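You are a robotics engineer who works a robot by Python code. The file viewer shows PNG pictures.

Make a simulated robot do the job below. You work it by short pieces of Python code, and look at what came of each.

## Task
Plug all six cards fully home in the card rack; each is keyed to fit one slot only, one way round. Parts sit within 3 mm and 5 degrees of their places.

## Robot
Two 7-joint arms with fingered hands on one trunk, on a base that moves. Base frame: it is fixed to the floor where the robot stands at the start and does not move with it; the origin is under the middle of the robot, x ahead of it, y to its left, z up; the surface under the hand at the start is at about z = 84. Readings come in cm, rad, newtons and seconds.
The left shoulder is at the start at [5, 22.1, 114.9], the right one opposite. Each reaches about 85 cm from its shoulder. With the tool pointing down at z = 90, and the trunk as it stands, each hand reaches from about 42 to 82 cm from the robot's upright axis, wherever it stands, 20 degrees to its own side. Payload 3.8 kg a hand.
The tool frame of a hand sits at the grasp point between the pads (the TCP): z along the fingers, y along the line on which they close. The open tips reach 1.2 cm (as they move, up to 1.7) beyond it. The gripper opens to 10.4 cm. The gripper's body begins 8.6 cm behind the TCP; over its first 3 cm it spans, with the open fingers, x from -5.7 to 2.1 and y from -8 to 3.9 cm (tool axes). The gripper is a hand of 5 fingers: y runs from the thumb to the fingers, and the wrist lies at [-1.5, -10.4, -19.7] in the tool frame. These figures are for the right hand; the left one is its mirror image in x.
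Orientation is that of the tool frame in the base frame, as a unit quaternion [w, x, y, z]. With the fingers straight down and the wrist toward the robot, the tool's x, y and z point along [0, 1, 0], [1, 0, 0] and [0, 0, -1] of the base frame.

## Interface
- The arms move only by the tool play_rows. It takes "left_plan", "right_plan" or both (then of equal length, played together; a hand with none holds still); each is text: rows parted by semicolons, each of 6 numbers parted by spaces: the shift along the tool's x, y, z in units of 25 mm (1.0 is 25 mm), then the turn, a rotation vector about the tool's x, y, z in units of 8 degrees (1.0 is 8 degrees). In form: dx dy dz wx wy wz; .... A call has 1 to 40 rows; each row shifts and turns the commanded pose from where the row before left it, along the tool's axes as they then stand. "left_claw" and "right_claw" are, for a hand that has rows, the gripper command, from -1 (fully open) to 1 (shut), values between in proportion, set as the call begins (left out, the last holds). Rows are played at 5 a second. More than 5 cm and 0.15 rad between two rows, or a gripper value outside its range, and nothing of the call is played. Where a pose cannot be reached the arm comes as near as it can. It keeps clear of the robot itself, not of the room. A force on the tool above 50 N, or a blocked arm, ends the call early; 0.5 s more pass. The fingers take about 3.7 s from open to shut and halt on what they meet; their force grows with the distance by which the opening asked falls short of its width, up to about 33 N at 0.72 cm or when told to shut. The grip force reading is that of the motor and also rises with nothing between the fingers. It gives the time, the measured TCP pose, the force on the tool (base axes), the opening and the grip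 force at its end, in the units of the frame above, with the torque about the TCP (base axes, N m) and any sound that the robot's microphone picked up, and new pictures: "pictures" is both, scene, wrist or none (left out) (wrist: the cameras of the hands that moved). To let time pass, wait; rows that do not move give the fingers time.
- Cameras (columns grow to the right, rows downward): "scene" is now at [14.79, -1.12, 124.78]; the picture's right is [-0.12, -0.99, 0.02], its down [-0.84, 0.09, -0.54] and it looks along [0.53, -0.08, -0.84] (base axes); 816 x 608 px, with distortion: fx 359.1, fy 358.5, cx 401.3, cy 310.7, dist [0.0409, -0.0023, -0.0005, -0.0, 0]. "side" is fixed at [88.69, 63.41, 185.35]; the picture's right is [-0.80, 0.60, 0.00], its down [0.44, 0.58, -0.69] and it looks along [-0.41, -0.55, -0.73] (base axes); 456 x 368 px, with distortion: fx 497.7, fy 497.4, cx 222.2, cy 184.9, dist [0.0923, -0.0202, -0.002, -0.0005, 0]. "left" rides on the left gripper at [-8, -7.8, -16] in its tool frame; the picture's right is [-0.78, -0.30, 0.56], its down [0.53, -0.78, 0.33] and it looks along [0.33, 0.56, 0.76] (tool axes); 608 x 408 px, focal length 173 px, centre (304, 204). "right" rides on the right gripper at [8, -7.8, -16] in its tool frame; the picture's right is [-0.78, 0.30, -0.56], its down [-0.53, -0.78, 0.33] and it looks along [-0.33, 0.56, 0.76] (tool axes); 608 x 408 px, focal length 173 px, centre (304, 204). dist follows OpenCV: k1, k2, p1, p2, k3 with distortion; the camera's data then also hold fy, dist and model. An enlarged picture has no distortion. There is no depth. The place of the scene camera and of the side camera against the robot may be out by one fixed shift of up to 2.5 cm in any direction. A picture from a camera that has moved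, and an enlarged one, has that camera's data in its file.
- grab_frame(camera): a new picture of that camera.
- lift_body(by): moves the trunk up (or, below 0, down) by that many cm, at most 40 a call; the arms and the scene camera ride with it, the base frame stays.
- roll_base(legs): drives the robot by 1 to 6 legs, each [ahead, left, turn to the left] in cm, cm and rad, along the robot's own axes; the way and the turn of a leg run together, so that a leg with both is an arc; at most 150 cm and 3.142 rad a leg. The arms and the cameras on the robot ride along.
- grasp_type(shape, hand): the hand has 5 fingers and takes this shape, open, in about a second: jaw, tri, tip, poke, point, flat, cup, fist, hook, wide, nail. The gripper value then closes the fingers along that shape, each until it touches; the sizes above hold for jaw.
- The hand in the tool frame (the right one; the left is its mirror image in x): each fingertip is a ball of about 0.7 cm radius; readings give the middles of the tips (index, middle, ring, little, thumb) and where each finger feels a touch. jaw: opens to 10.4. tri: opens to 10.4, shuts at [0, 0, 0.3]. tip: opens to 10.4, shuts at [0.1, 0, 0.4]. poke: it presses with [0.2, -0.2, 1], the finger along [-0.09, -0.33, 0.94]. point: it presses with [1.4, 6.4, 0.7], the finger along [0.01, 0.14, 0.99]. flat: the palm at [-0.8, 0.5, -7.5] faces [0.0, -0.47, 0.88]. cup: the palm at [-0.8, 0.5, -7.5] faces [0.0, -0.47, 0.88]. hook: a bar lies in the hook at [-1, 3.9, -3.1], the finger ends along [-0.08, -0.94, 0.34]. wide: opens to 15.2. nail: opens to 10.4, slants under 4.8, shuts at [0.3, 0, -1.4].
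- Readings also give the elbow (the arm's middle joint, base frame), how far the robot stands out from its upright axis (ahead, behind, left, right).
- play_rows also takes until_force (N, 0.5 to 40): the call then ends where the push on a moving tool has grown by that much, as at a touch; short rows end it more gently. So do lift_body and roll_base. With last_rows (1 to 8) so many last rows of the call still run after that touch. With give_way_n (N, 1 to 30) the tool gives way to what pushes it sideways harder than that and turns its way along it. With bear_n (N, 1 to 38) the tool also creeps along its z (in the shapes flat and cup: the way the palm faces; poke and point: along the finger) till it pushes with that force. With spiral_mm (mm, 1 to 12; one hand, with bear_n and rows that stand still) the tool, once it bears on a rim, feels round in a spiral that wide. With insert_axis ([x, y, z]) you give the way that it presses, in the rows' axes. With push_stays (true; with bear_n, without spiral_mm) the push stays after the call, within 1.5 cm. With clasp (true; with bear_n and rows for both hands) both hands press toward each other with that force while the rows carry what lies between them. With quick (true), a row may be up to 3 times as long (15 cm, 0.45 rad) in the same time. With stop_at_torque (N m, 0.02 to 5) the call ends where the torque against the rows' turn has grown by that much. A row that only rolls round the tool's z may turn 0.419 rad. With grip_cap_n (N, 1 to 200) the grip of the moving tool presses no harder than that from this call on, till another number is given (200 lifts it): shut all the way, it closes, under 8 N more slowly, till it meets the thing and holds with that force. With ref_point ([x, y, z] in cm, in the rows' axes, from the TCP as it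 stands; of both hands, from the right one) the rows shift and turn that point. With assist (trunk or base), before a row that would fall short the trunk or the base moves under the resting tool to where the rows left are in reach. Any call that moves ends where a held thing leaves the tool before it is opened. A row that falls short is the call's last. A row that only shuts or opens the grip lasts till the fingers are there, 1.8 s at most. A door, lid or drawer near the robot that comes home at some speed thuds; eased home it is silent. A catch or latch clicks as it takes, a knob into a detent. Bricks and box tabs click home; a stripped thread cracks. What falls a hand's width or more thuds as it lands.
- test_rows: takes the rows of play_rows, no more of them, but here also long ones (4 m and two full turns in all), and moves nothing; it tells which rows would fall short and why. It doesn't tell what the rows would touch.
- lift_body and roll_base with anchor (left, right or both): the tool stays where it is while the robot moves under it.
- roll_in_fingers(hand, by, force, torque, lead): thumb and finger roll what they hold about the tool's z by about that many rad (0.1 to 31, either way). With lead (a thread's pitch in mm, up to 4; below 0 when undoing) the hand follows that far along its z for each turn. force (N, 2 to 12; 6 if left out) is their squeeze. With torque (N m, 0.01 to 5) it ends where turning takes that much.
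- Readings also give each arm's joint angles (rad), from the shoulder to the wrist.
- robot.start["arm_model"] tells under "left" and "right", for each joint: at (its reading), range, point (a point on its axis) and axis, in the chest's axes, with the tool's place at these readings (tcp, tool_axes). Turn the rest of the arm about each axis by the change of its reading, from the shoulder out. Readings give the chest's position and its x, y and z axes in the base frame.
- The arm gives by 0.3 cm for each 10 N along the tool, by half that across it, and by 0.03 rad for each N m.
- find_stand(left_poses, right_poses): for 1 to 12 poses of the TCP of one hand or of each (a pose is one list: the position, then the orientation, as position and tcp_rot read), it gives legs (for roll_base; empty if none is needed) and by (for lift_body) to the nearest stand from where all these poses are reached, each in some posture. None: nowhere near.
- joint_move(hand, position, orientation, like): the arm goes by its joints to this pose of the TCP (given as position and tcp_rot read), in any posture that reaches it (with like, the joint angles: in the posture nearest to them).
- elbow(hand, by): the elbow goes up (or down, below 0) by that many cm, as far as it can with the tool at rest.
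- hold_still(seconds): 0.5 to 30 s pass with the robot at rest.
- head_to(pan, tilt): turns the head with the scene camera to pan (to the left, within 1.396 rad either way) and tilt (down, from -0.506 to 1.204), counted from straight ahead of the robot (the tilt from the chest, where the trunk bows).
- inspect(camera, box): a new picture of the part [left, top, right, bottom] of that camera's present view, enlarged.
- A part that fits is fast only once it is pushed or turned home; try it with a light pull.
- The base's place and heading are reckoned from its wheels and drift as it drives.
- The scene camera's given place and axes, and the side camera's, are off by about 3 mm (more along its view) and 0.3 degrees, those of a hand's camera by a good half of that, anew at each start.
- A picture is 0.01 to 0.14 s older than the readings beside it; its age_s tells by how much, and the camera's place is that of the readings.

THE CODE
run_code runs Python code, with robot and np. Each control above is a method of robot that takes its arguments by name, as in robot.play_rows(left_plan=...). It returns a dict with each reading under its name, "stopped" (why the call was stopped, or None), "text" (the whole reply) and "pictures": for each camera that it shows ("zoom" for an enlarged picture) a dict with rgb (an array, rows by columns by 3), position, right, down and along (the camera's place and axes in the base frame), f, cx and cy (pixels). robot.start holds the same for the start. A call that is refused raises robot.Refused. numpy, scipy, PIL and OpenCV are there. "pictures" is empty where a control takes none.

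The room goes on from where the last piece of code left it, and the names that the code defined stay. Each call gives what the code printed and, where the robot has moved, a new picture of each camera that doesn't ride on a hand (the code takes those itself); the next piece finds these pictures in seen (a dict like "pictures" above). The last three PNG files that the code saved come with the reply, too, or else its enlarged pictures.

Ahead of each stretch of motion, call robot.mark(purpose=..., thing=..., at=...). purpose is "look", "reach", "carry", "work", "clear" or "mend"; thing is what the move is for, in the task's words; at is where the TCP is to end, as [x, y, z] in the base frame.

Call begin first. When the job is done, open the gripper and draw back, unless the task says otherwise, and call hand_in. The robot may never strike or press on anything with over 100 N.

Request:
begin()

```text
The code runs in /workdir/runs/start0.
t: 0.0
left_position: [42.81, 22.64, 118.85]
left_tcp_rot: [-0.001, 0.706, 0.708, 0.0]
left_contact_force: [-0.1, -0.1, -0.1]
left_ft_torque: [0.0, 0.01, -0.06]
left_gripper_width: 10.38
left_finger_force: 0.0
left_shape: jaw
left_fingertips: [[-0.58, 5.77, 0.28], [1.06, 5.87, 0.38], [2.81, 5.95, 0.0], [4.28, 5.72, -1.85], [0.02, -5.89, 0.27]]
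left_joint angles: [1.583, 0.967, -0.606, 2.098, 1.335, -2.011, 0.874]
left_elbow: [22.98, 45.22, 115.21]
right_position: [51.37, -14.97, 117.92]
right_tcp_rot: [0.0, 0.707, 0.707, -0.001]
right_contact_force: [0.1, -0.3, 0.5]
right_ft_torque: [-0.01, -0.02, 0.0]
right_gripper_width: 10.36
right_finger_force: 0.1
right_shape: jaw
right_fingertips: [[0.61, 5.82, 0.27], [-1.07, 5.86, 0.46], [-2.79, 5.92, 0.07], [-4.3, 5.75, -1.9], [0.05, -5.88, 0.17]]
right_joint angles: [1.759, 0.719, -0.939, 1.819, -1.96, 1.864, -2.243]
right_elbow: [28.31, -39.61, 117.84]
trunk travel left (down, up): [-22.7, 23.0]
robot x, y, heading: [-0.31, -0.31, 0.002]
stands out: [58.9, 31.6, 53.1, 47.4]
chest position: [1.08, -0.03, 115.44]
chest axes: [[0.9903, 0.0, -0.1389], [0.0, 1.0, 0.0], [0.1389, 0.0, 0.9903]]
head pan, tilt: [-0.12, 0.862]
at 0 s; pictures: scene, side
```

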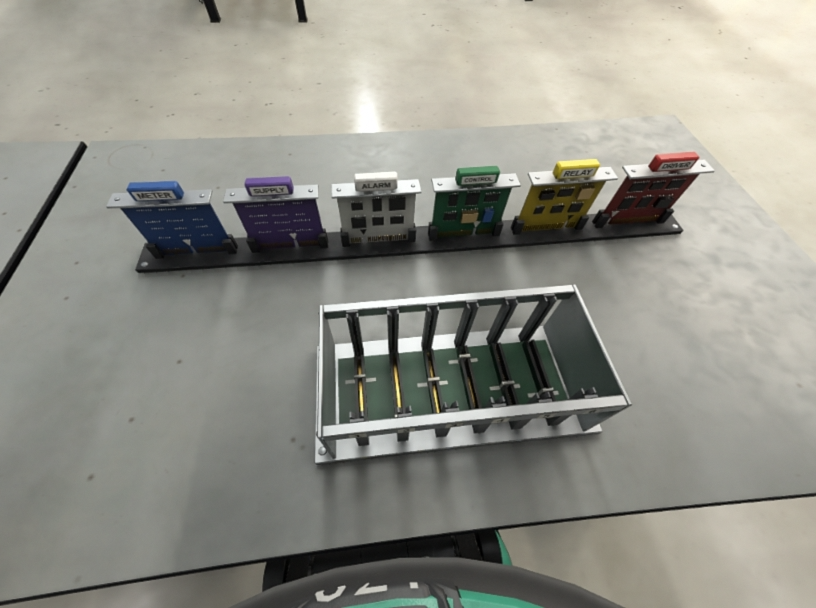

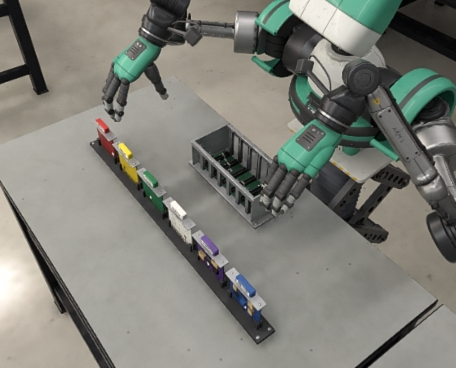

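```python
from PIL import Image
import cv2
print(robot.start.keys())
for k,v in robot.start['pictures'].items():
    print(k,{a:b for a,b in v.items() if a!='rgb'})
print(robot.start['arm_model'])
Z={}
def zoom(cam,box,name):
    r=robot.inspect(camera=cam,box=box)
    p=r['pictures']['zoom']; Z[name]=p
    Image.fromarray(p['rgb']).save(name+'.png')
    print(name,p['rgb'].shape,{a:b for a,b in p.items() if a!='rgb'})
    return p
zoom('scene',[300,265,650,480],'rack')
zoom('scene',[90,150,430,290],'cardsL')
zoom('scene',[410,130,730,270],'cardsR')
```

```text
dict_keys(['stopped', 'text', 't', 'left_position', 'left_tcp_rot', 'left_contact_force', 'left_ft_torque', 'left_gripper_width', 'left_finger_force', 'left_shape', 'left_fingertips', 'left_joint angles', 'left_elbow', 'right_position', 'right_tcp_rot', 'right_contact_force', 'right_ft_torque', 'right_gripper_width', 'right_finger_force', 'right_shape', 'right_fingertips', 'right_joint angles', 'right_elbow', 'trunk travel left (down, up)', 'robot x, y, heading', 'stands out', 'chest position', 'chest axes', 'head pan, tilt', 'pictures', 'arm_model'])
scene {'position': array([ 14.79,  -1.12, 124.78]), 'right': array([-0.1188, -0.9928,  0.0167]), 'down': array([-0.8372,  0.0911, -0.5393]), 'along': array([ 0.5339, -0.0781, -0.842 ]), 'f': 359.1, 'cx': 401.3, 'cy': 310.7, 'fy': 358.5, 'dist': array([ 0.0409, -0.0023, -0.0005, -0.    ,  0.    ]), 'model': 'radial', 'age_s': 0.045}
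right {'position': array([ 43.6 ,  -6.92, 133.98]), 'right': array([ 0.2966, -0.7762,  0.5564]), 'down': array([-0.7774, -0.5346, -0.3315]), 'along': array([ 0.5547, -0.3342, -0.7619]), 'f': 172.6, 'cx': 304.0, 'cy': 204.0, 'age_s': 0.029}
left {'position': array([ 35.  ,  14.52, 134.74]), 'right': array([-0.295 , -0.7765, -0.5567]), 'down': array([-0.7771,  0.5341, -0.3332]), 'along': array([ 0.556 ,  0.3343, -0.761 ]), 'f': 172.6, 'cx': 304.0, 'cy': 204.0, 'age_s': 0.036}
side {'position': array([ 88.69,  63.41, 185.35]), 'right': array([-0.7974,  0.6034,  0.    ]), 'down': array([ 0.4383,  0.5792, -0.6873]), 'along': array([-0.4147, -0.5481, -0.7264]), 'f': 497.7, 'cx': 222.2, 'cy': 184.9, 'fy': 497.4, 'dist': array([ 0.0923, -0.0202, -0.002 , -0.0005,  0.    ]), 'model': 'radial', 'age_s': 0.024}
{'left': {'at': [1.58249, 0.96656, -0.6065, 2.09806, 1.33483, -2.0101, 0.87371], 'range': [[-1.15192, 2.96706], [-0.40143, 2.56563], [-2.56563, 2.56563], [0.03491, 2.51327], [-2.86234, 2.86234], [-2.00713, 2.00713], [-3.00197, 3.00197]], 'point': [[3.97, 15.2, 0.02], [3.97, 22.11, 0.02], [8.94, 29.32, 0.08], [21.92, 45.18, 2.67], [25.22, 39.52, 11.39], [27.69, 24.04, 27.25], [31.58, 24.04, 23.36]], 'axis': [[0.0, -1.0, 0.0], [-0.012, 0.0, 0.9999], [-0.5681, -0.8229, -0.0068], [0.683, -0.4668, -0.5618], [-0.111, 0.6939, -0.7115], [-0.5422, -0.6422, -0.5418], [-0.7066, -0.0003, 0.7076]], 'slides': [False, False, False, False, False, False, False], 'tcp': [40.77, 22.55, 9.17], 'tool_axes': [[-0.0004, 1.0, 0.0001], [0.9904, 0.0004, 0.1385], [0.1385, 0.0001, -0.9904]]}, 'right': {'at': [1.75929, 0.71977, -0.93811, 1.81846, -1.95931, 1.86314, -2.24257], 'range': [[-1.15192, 2.96706], [-0.40143, 2.56563], [-2.56563, 2.56563], [0.03491, 2.51327], [-2.86234, 2.86234], [-2.00713, 2.00713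], [-3.00197, 3.00197]], 'point': [[3.97, -15.21, 0.02], [3.97, -22.11, 0.02], [10.44, -27.89, 1.26], [26.75, -39.57, 6.15], [31.45, -33.16, 13.61], [36.31, -16.44, 27.56], [40.2, -16.44, 23.66]], 'axis': [[0.0, -1.0, 0.0], [0.1876, 0.0, -0.9822], [0.7386, -0.6593, 0.141], [-0.5341, -0.4446, 0.719], [0.2177, 0.7495, 0.6252], [-0.5537, 0.6223, -0.5533], [0.7068, 0.0, -0.7074]], 'slides': [False, False, False, False, False, False, False], 'tcp': [49.39, -14.94, 9.47], 'tool_axes': [[-0.0001, 1.0, -0.0001], [0.9903, 0.0001, 0.1388], [0.1388, 0.0, -0.9903]]}}
rack (606, 816, 3) {'position': array([ 14.79,  -1.12, 124.78]), 'right': array([-0.1188, -0.9928,  0.0167]), 'down': array([-0.8372,  0.0911, -0.5393]), 'along': array([ 0.5339, -0.0781, -0.842 ]), 'f': 849.5, 'cx': 238.6, 'cy': 158.0, 'age_s': 0.045}
cardsL (606, 816, 3) {'position': array([ 14.79,  -1.12, 124.78]), 'right': array([-0.1188, -0.9928,  0.0167]), 'down': array([-0.8372,  0.0911, -0.5393]), 'along': array([ 0.5339, -0.0781, -0.842 ]), 'f': 884.1, 'cx': 745.4, 'cy': 523.8, 'age_s': 0.045}
cardsR (606, 816, 3) {'position': array([ 14.79,  -1.12, 124.78]), 'right': array([-0.1188, -0.9928,  0.0167]), 'down': array([-0.8372,  0.0911, -0.5393]), 'along': array([ 0.5339, -0.0781, -0.842 ]), 'f': 944.9, 'cx': -22.8, 'cy': 590.1, 'age_s': 0.045}
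at 0 s; pictures: rack.png, cardsL.png, cardsR.png
```

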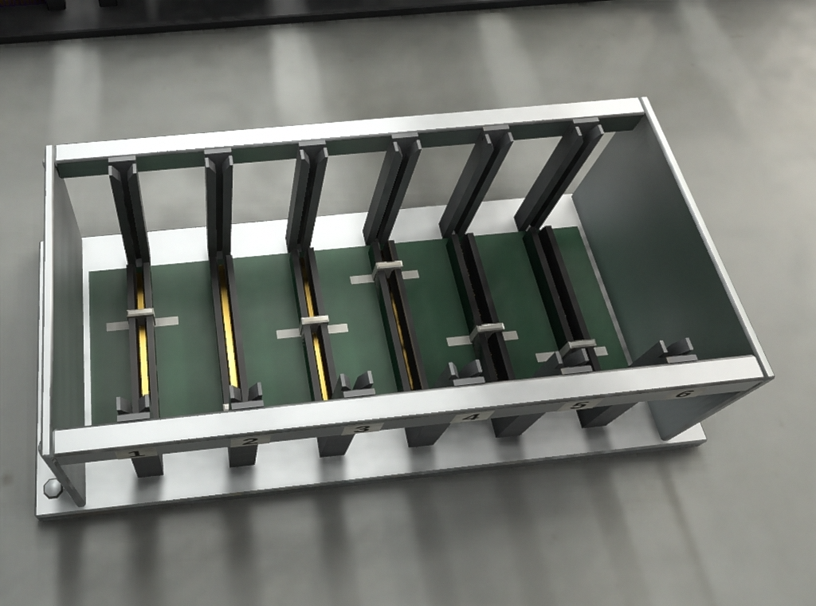

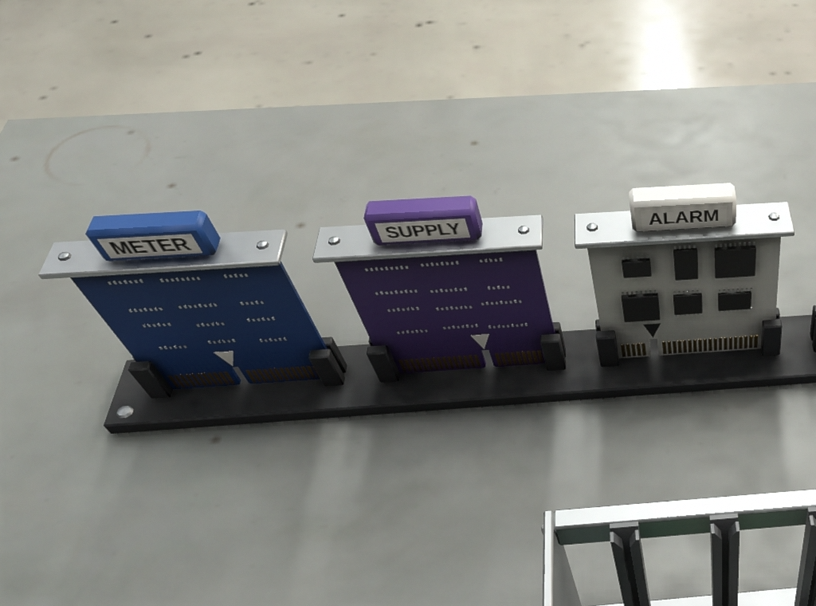

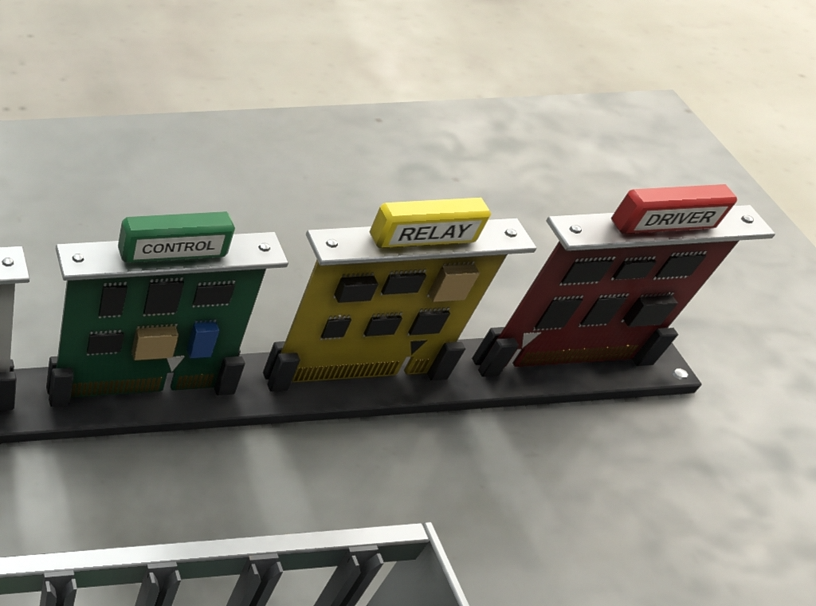

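```python
S0=robot.start['pictures']
for k in ['left','right']:
    Image.fromarray(S0[k]['rgb']).resize((1216,816),Image.LANCZOS).save(k+'0.png')
zoom('side',[70,100,300,350],'sideall')
```

```text
sideall (373, 456, 3) {'position': array([ 88.69,  63.41, 185.35]), 'right': array([-0.7974,  0.6034,  0.    ]), 'down': array([ 0.4383,  0.5792, -0.6873]), 'along': array([-0.4147, -0.5481, -0.7264]), 'f': 746.1, 'cx': 282.8, 'cy': 126.7, 'age_s': 0.024}
at 0 s; pictures: left0.png, right0.png, sideall.png
```

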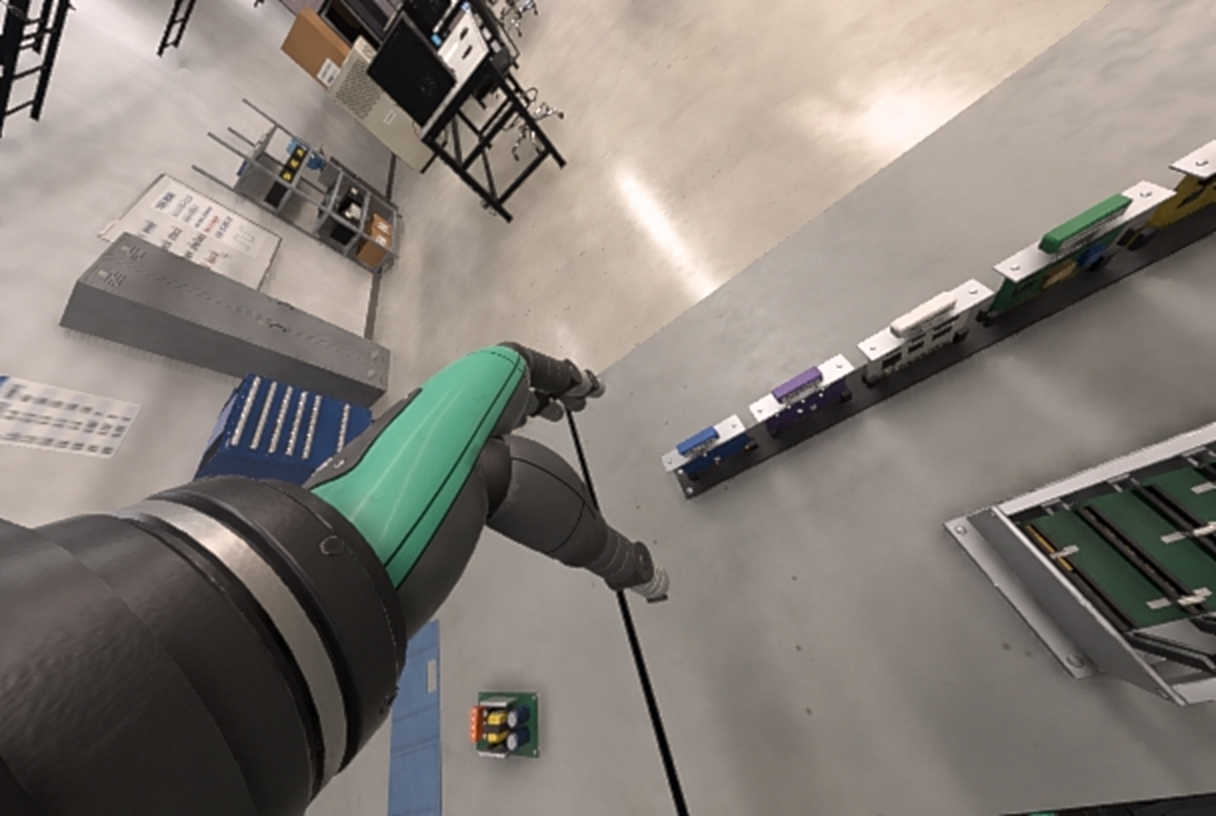

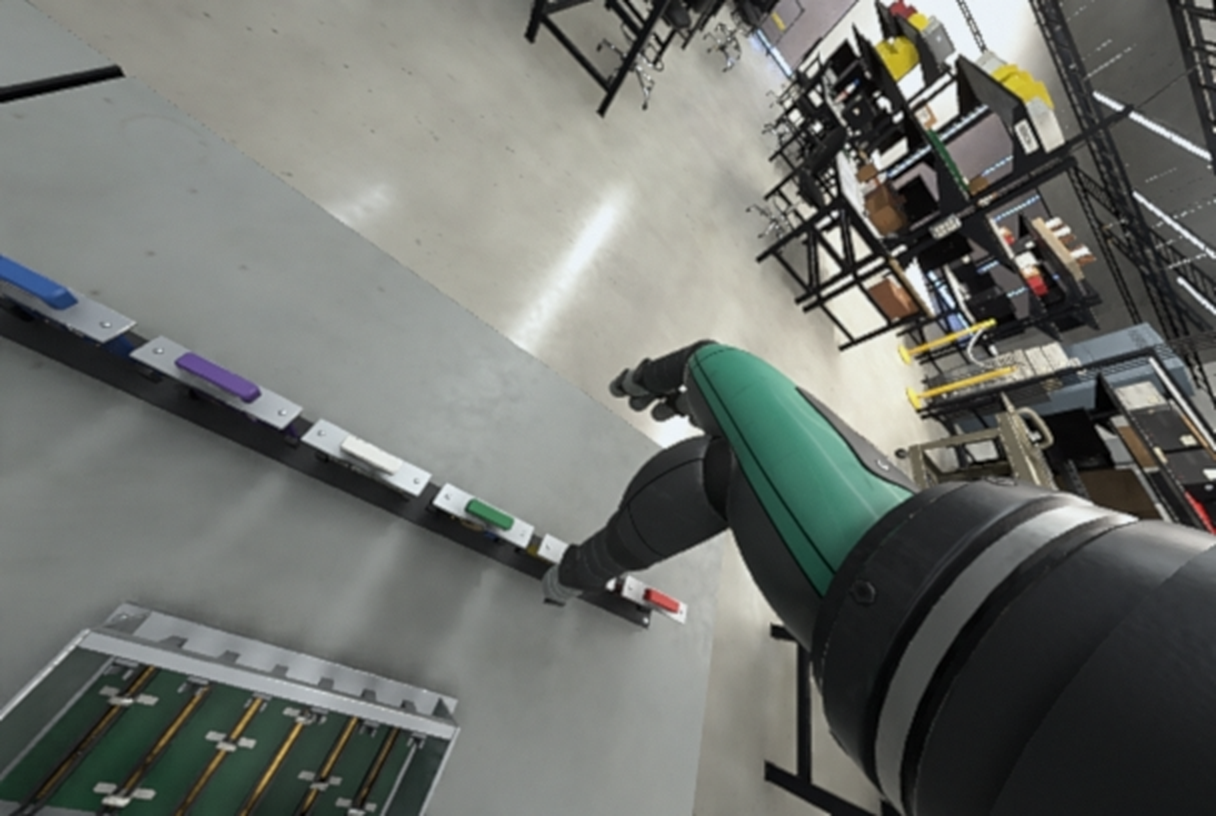

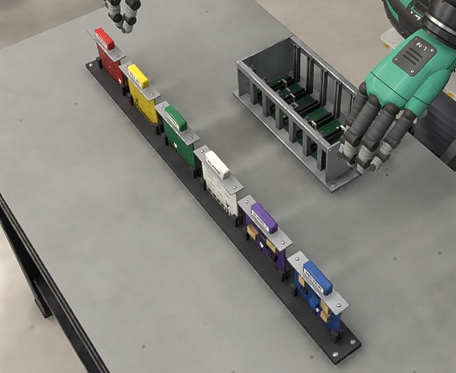

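```python
def zoom(cam,box,name,quiet=True):
    r=robot.inspect(camera=cam,box=box)
    p=r['pictures']['zoom']; p['cam']=cam; Z[name]=p
    Image.fromarray(p['rgb']).save(name+'.png')
    print(name,p['rgb'].shape,p['f'],p['cx'],p['cy'])
    return p
zoom('scene',[100,170,240,275],'s_c1')
zoom('scene',[210,160,346,262],'s_c2')
zoom('scene',[310,160,446,262],'s_c3')
```

```text
s_c1 (606, 816, 3) 2086.7 1722.6 807.2
s_c2 (606, 816, 3) 2142.5 1135.4 892.6
s_c3 (606, 816, 3) 2149.3 546.6 896.4
at 0 s; pictures: s_c1.png, s_c2.png, s_c3.png
```

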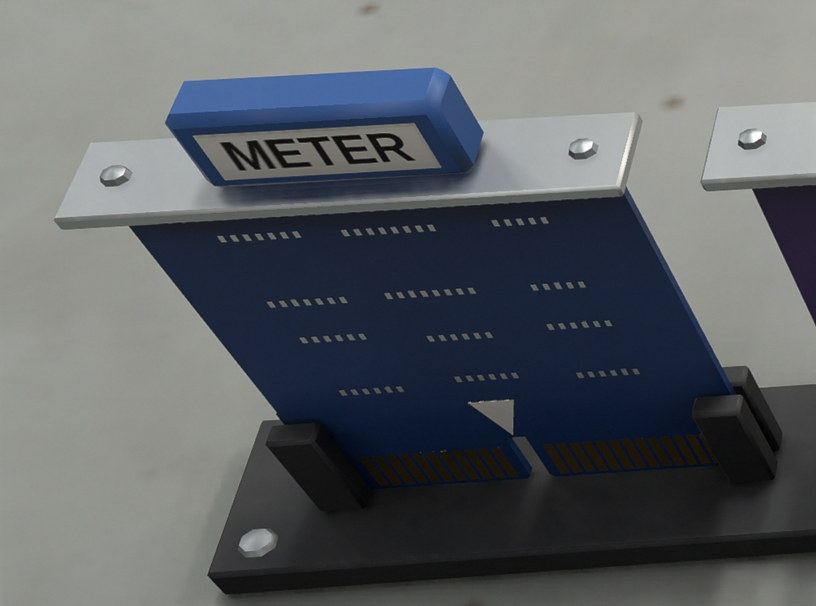

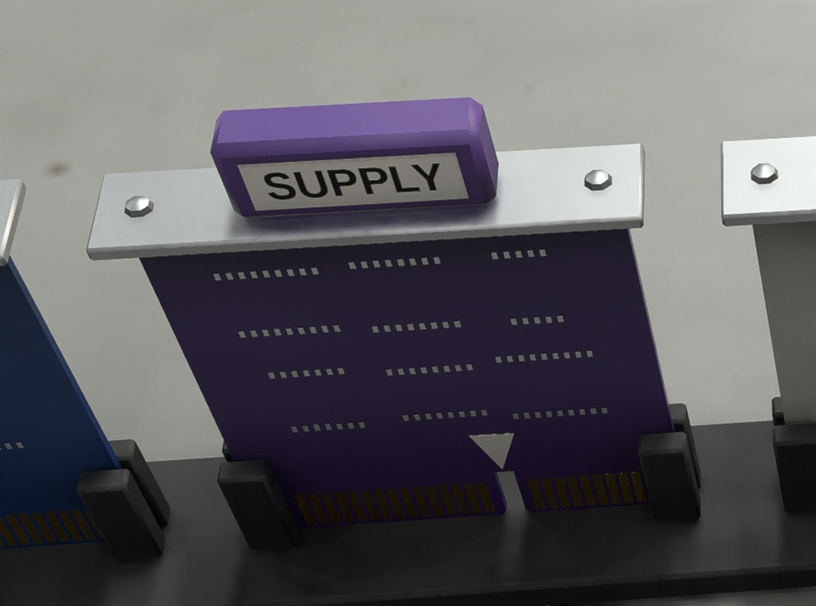

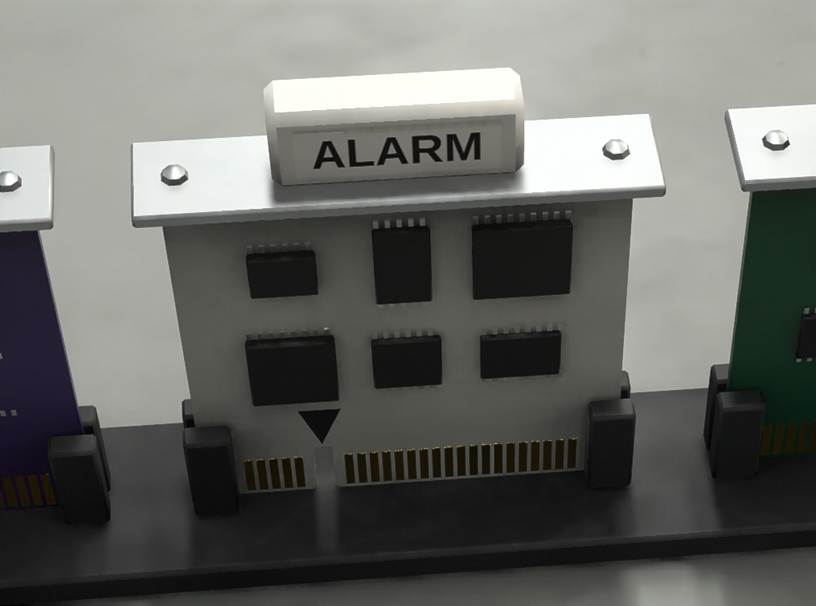

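```python
zoom('scene',[405,155,541,257],'s_c4')
zoom('scene',[500,148,636,250],'s_c5')
zoom('scene',[585,142,721,244],'s_c6')
```

```text
s_c4 (606, 816, 3) 2145.8 -17.5 924.5
s_c5 (606, 816, 3) 2145.8 -572.8 962.2
s_c6 (606, 816, 3) 2152.6 -1062.2 993.5
at 0 s; pictures: s_c4.png, s_c5.png, s_c6.png
```

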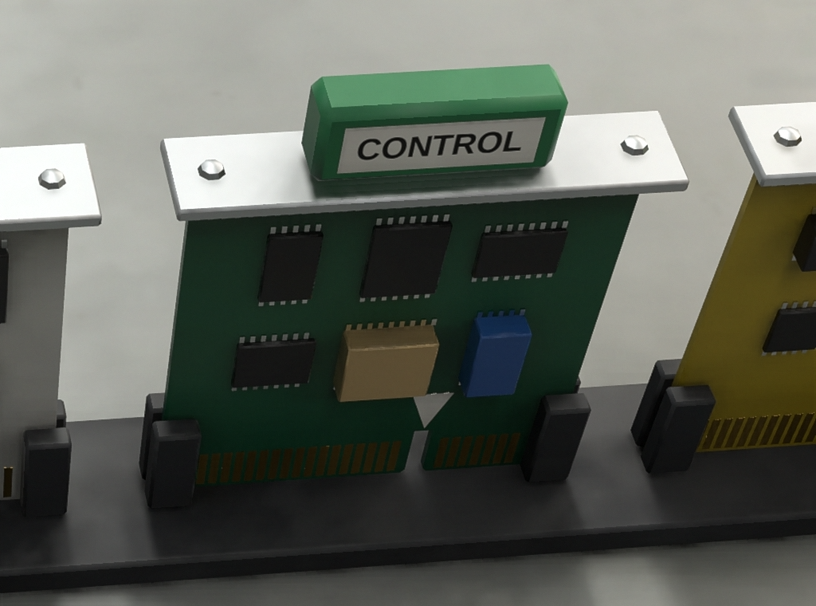

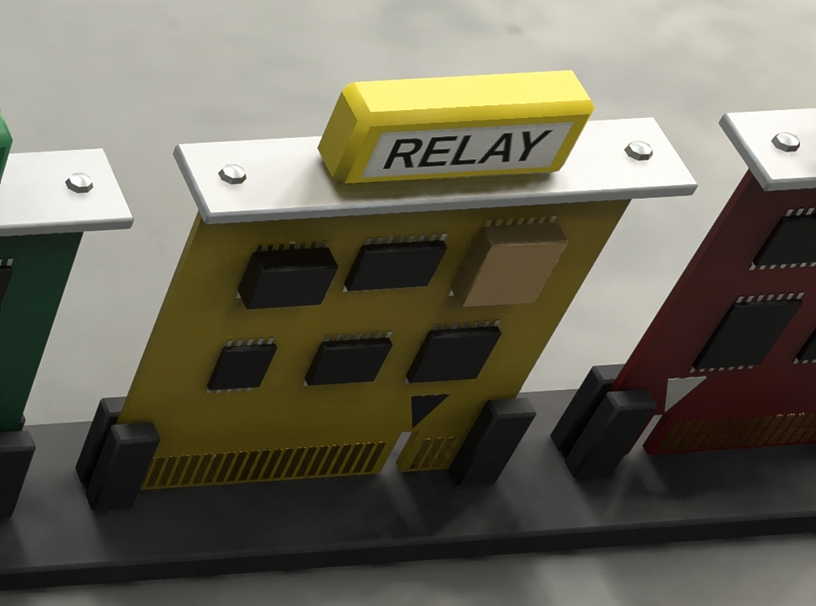

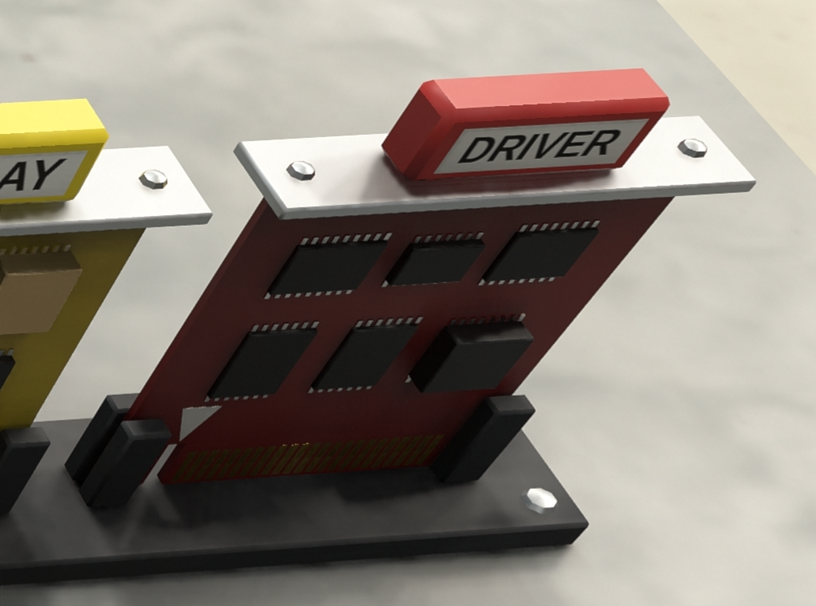

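```python
zoom('scene',[305,290,455,402],'s_r1')
zoom('scene',[445,275,595,387],'s_r2')
zoom('scene',[305,365,455,477],'s_r3')
```

```text
s_r1 (606, 816, 3) 1942.5 522.5 112.1
s_r2 (606, 816, 3) 1941.0 -227.5 193.1
s_r3 (606, 816, 3) 1957.8 523.2 -295.5
at 0 s; pictures: s_r1.png, s_r2.png, s_r3.png
```

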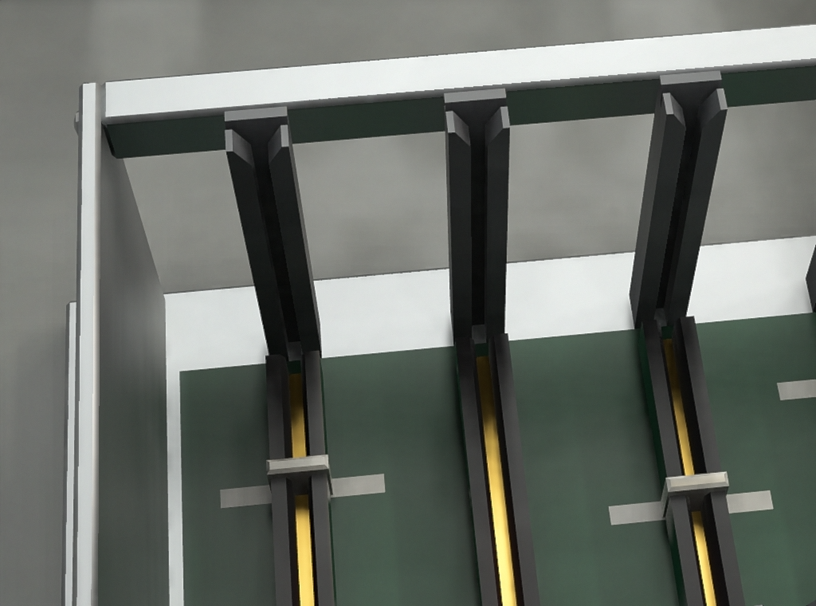

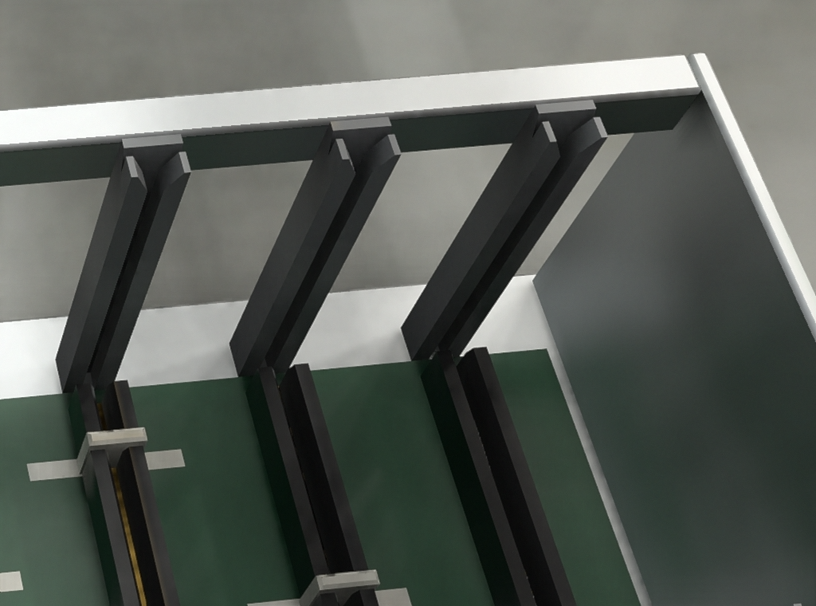

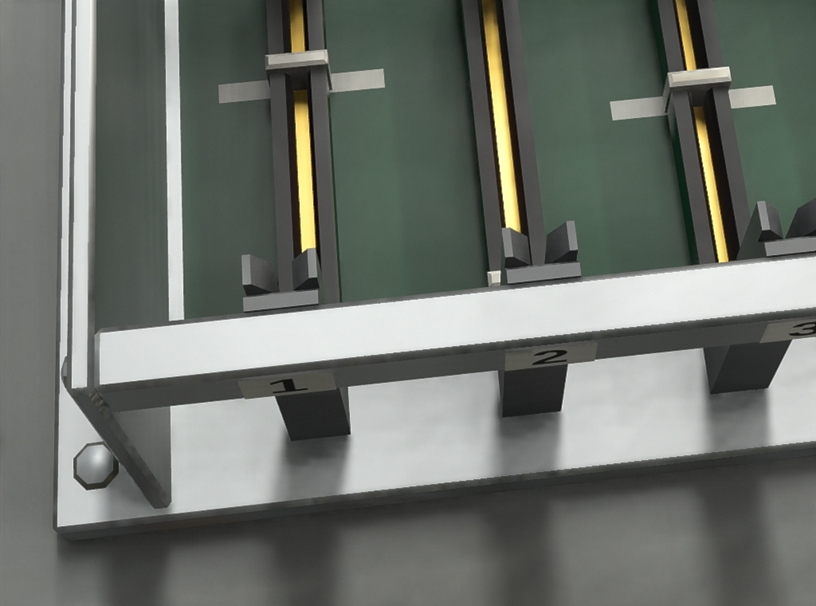

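```python
zoom('scene',[485,345,640,460],'s_r4')
zoom('right',[0,270,240,408],'r_rack')
zoom('left',[450,200,608,360],'l_rack')
```

```text
s_r4 (606, 816, 3) 1899.1 -431.9 -179.1
r_rack (408, 608, 3) 437.3 770.1 -108.8
l_rack (408, 608, 3) 440.1 -167.2 10.2
at 0 s; pictures: s_r4.png, r_rack.png, l_rack.png
```

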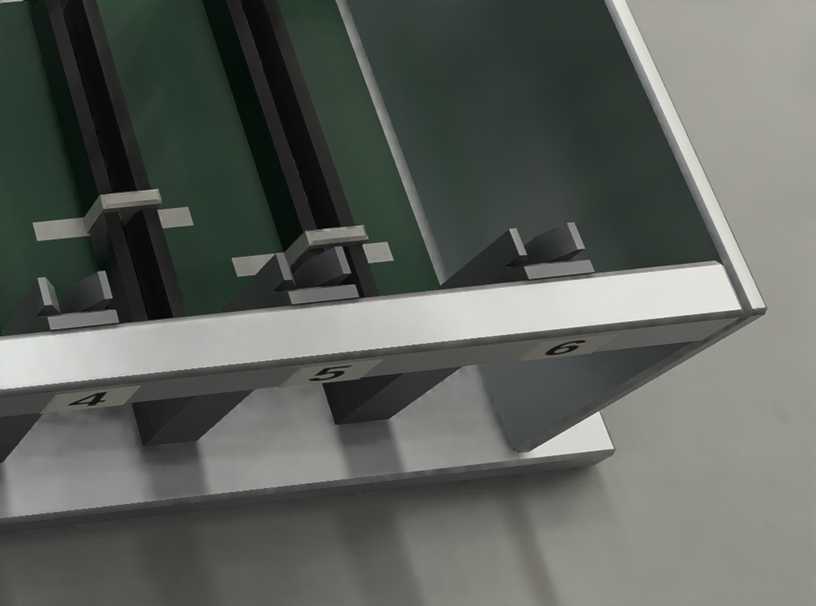

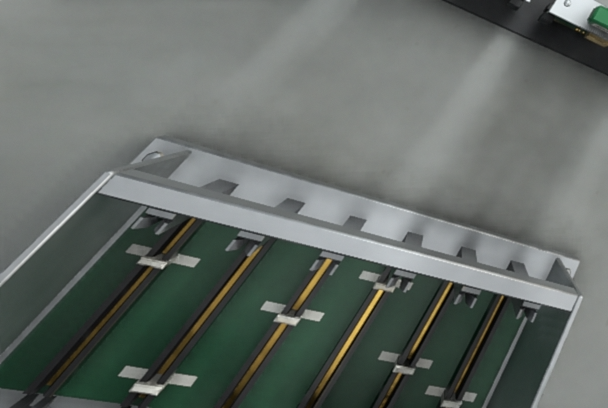

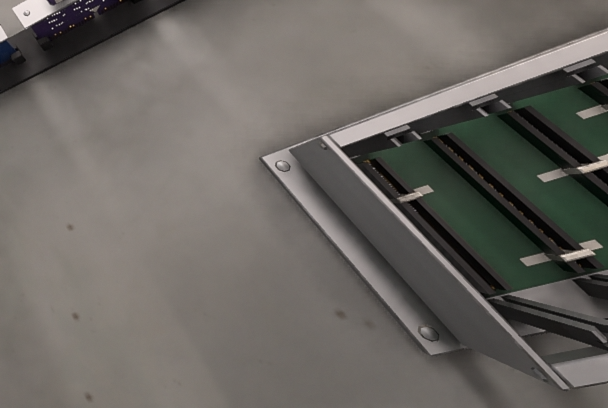

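```python
zoom('right',[0,115,102,183],'r_c1')
zoom('right',[56,155,158,223],'r_c2')
zoom('right',[135,195,237,263],'r_c3')
zoom('right',[200,225,302,293],'r_c4')
zoom('right',[265,260,367,328],'r_c6')
zoom('left',[320,185,422,253],'l_c1')
zoom('left',[360,160,462,228],'l_c2')
zoom('left',[415,130,517,198],'l_c3')
zoom('left',[488,80,608,165],'l_c4')
def mont(names,out,cols=2):
    ims=[Z[n]['rgb'] for n in names]
    h,w=ims[0].shape[:2]
    rows=(len(ims)+cols-1)//cols
    M=np.zeros((rows*h,cols*w,3),np.uint8)
    for i,im in enumerate(ims):
        M[(i//cols)*h:(i//cols)*h+im.shape[0],(i%cols)*w:(i%cols)*w+im.shape[1]]=im[:h,:w]
    Image.fromarray(M).save(out)
mont(['r_c1','r_c2','r_c3','r_c4','r_c6'],'mR.png')
mont(['l_c1','l_c2','l_c3','l_c4'],'mL.png')
```

```text
r_c1 (408, 608, 3) 1028.9 1812.1 531.8
r_c2 (408, 608, 3) 1028.9 1478.3 293.4
r_c3 (408, 608, 3) 1028.9 1007.4 55.0
r_c4 (408, 608, 3) 1028.9 619.9 -123.8
r_c6 (408, 608, 3) 1028.9 232.5 -332.5
l_c1 (408, 608, 3) 1028.9 -95.4 114.6
l_c2 (408, 608, 3) 1028.9 -333.8 263.6
l_c3 (408, 608, 3) 1028.9 -661.6 442.4
l_c4 (408, 608, 3) 828.5 -851.2 595.2
at 0 s; pictures: l_c4.png, mR.png, mL.png
```

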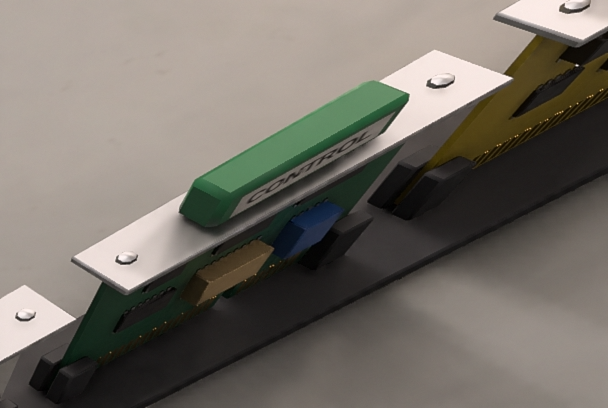

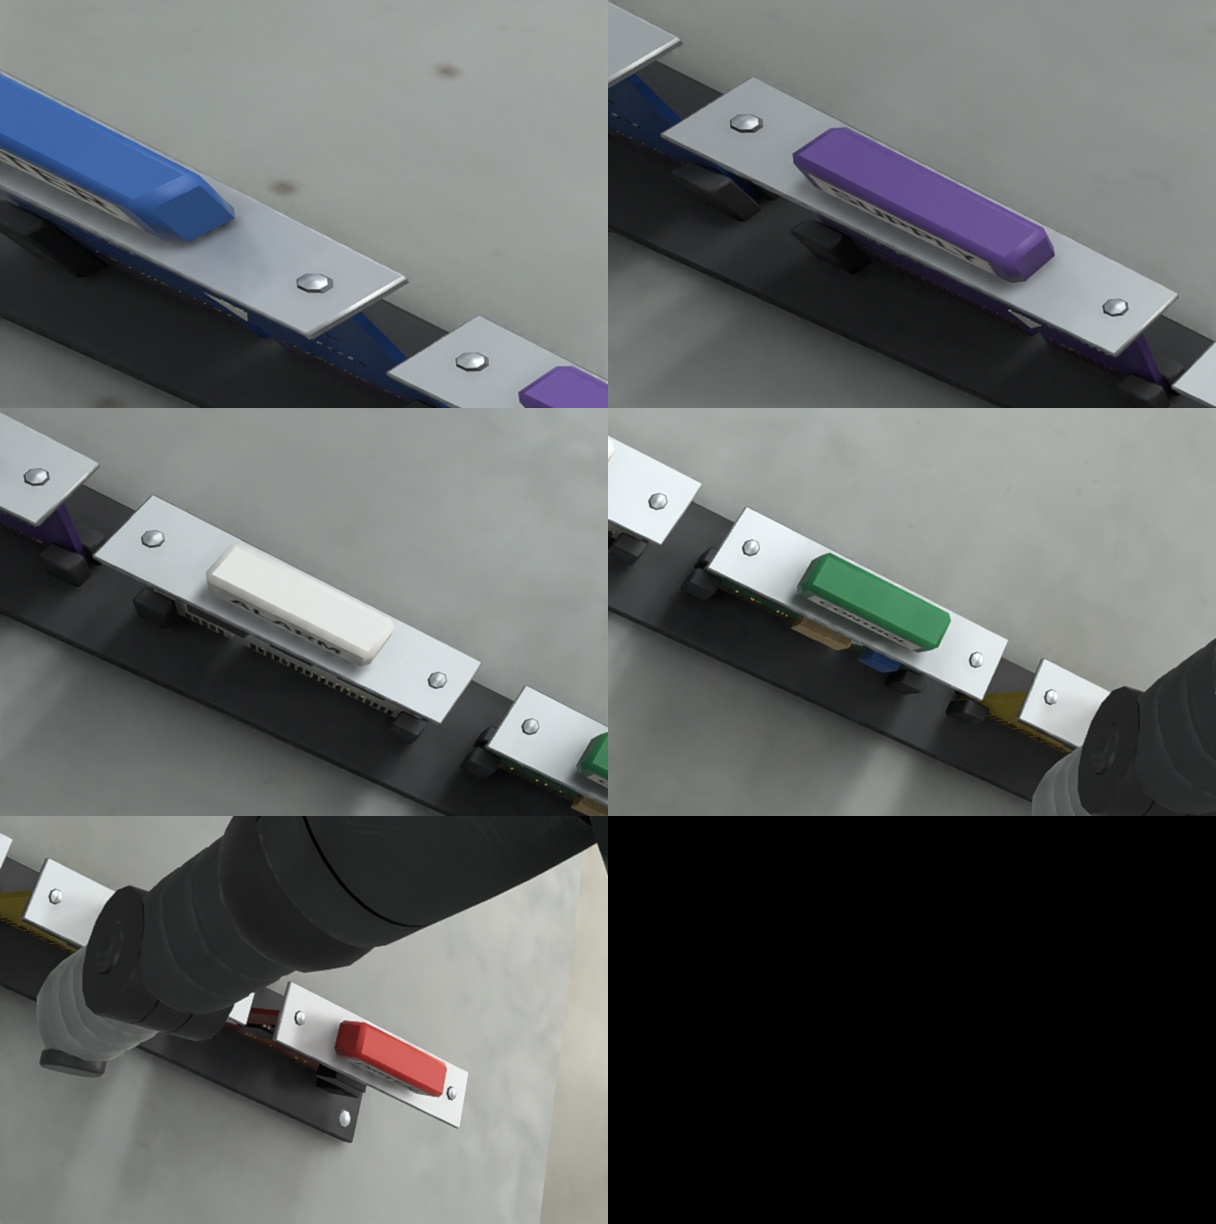

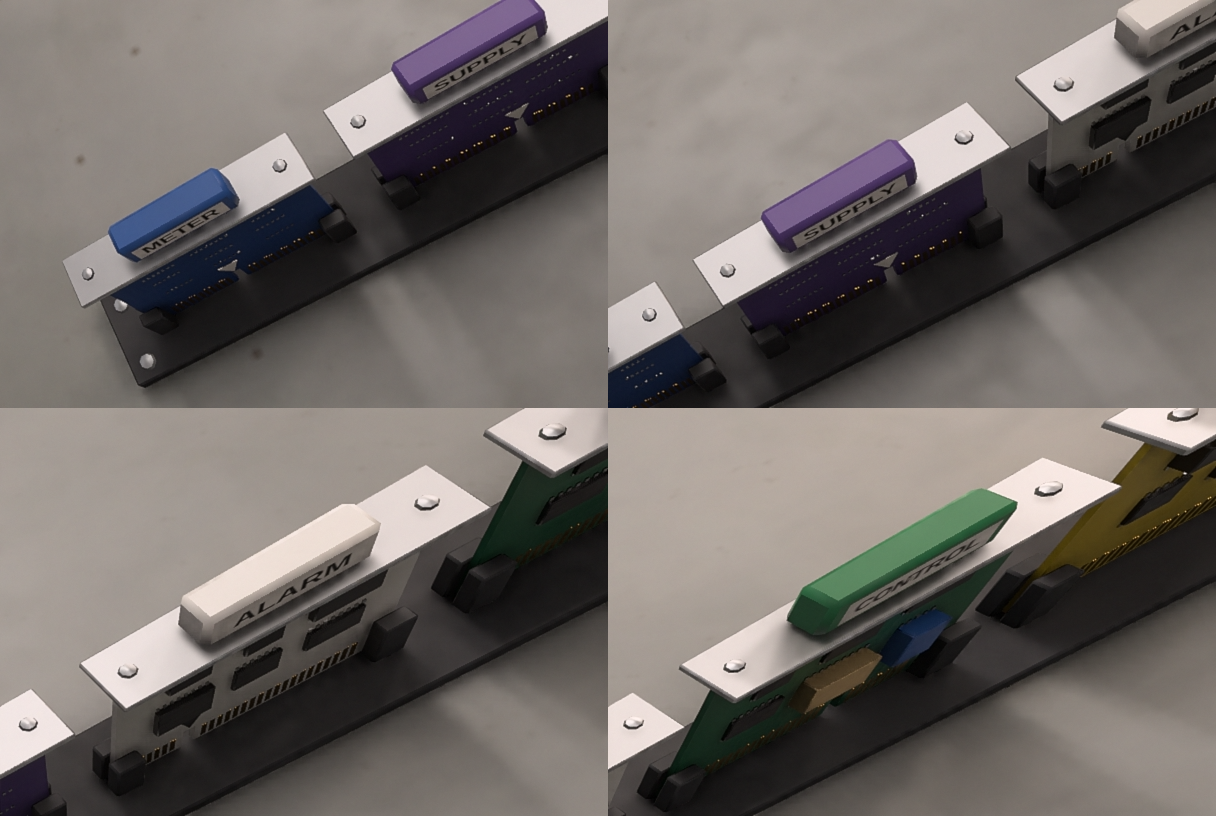

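```python
zoom('right',[20,295,122,363],'r_r1')
zoom('right',[85,320,187,388],'r_r2')
zoom('right',[140,335,242,403],'r_r3')
zoom('right',[20,340,122,408],'r_r4')
zoom('left',[465,230,567,298],'l_r1')
zoom('left',[506,205,608,273],'l_r2')
zoom('left',[506,285,608,353],'l_r3')
zoom('side',[180,115,270,190],'d_r1')
zoom('side',[205,165,295,240],'d_r2')
zoom('side',[80,110,170,185],'d_c1')
zoom('side',[135,165,225,240],'d_c2')
zoom('side',[180,220,270,295],'d_c3')
zoom('side',[205,270,295,345],'d_c4')
mont(['r_r1','r_r2','r_r3','r_r4'],'mR.png')
mont(['l_r1','l_r2','l_r3'],'mL.png')
mont(['d_r1','d_r2','d_c1','d_c2','d_c3','d_c4'],'mD.png')
```

```text
r_r1 (408, 608, 3) 1028.9 1692.9 -541.1
r_r2 (408, 608, 3) 1028.9 1305.4 -690.1
r_r3 (408, 608, 3) 1028.9 977.6 -779.5
r_r4 (408, 608, 3) 1028.9 1692.9 -808.0
l_r1 (408, 608, 3) 1028.9 -959.7 -153.6
l_r2 (408, 608, 3) 1028.9 -1204.1 -4.6
l_r3 (408, 608, 3) 1028.9 -1204.1 -481.5
d_r1 (373, 456, 3) 2476.2 213.9 347.0
d_r2 (373, 456, 3) 2470.9 90.2 98.6
d_c1 (373, 456, 3) 2478.9 708.8 371.6
d_c2 (373, 456, 3) 2470.9 437.0 98.6
d_c3 (373, 456, 3) 2481.6 213.9 -175.0
d_c4 (373, 456, 3) 2500.6 88.8 -426.5
at 0 s; pictures: mR.png, mL.png, mD.png
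```

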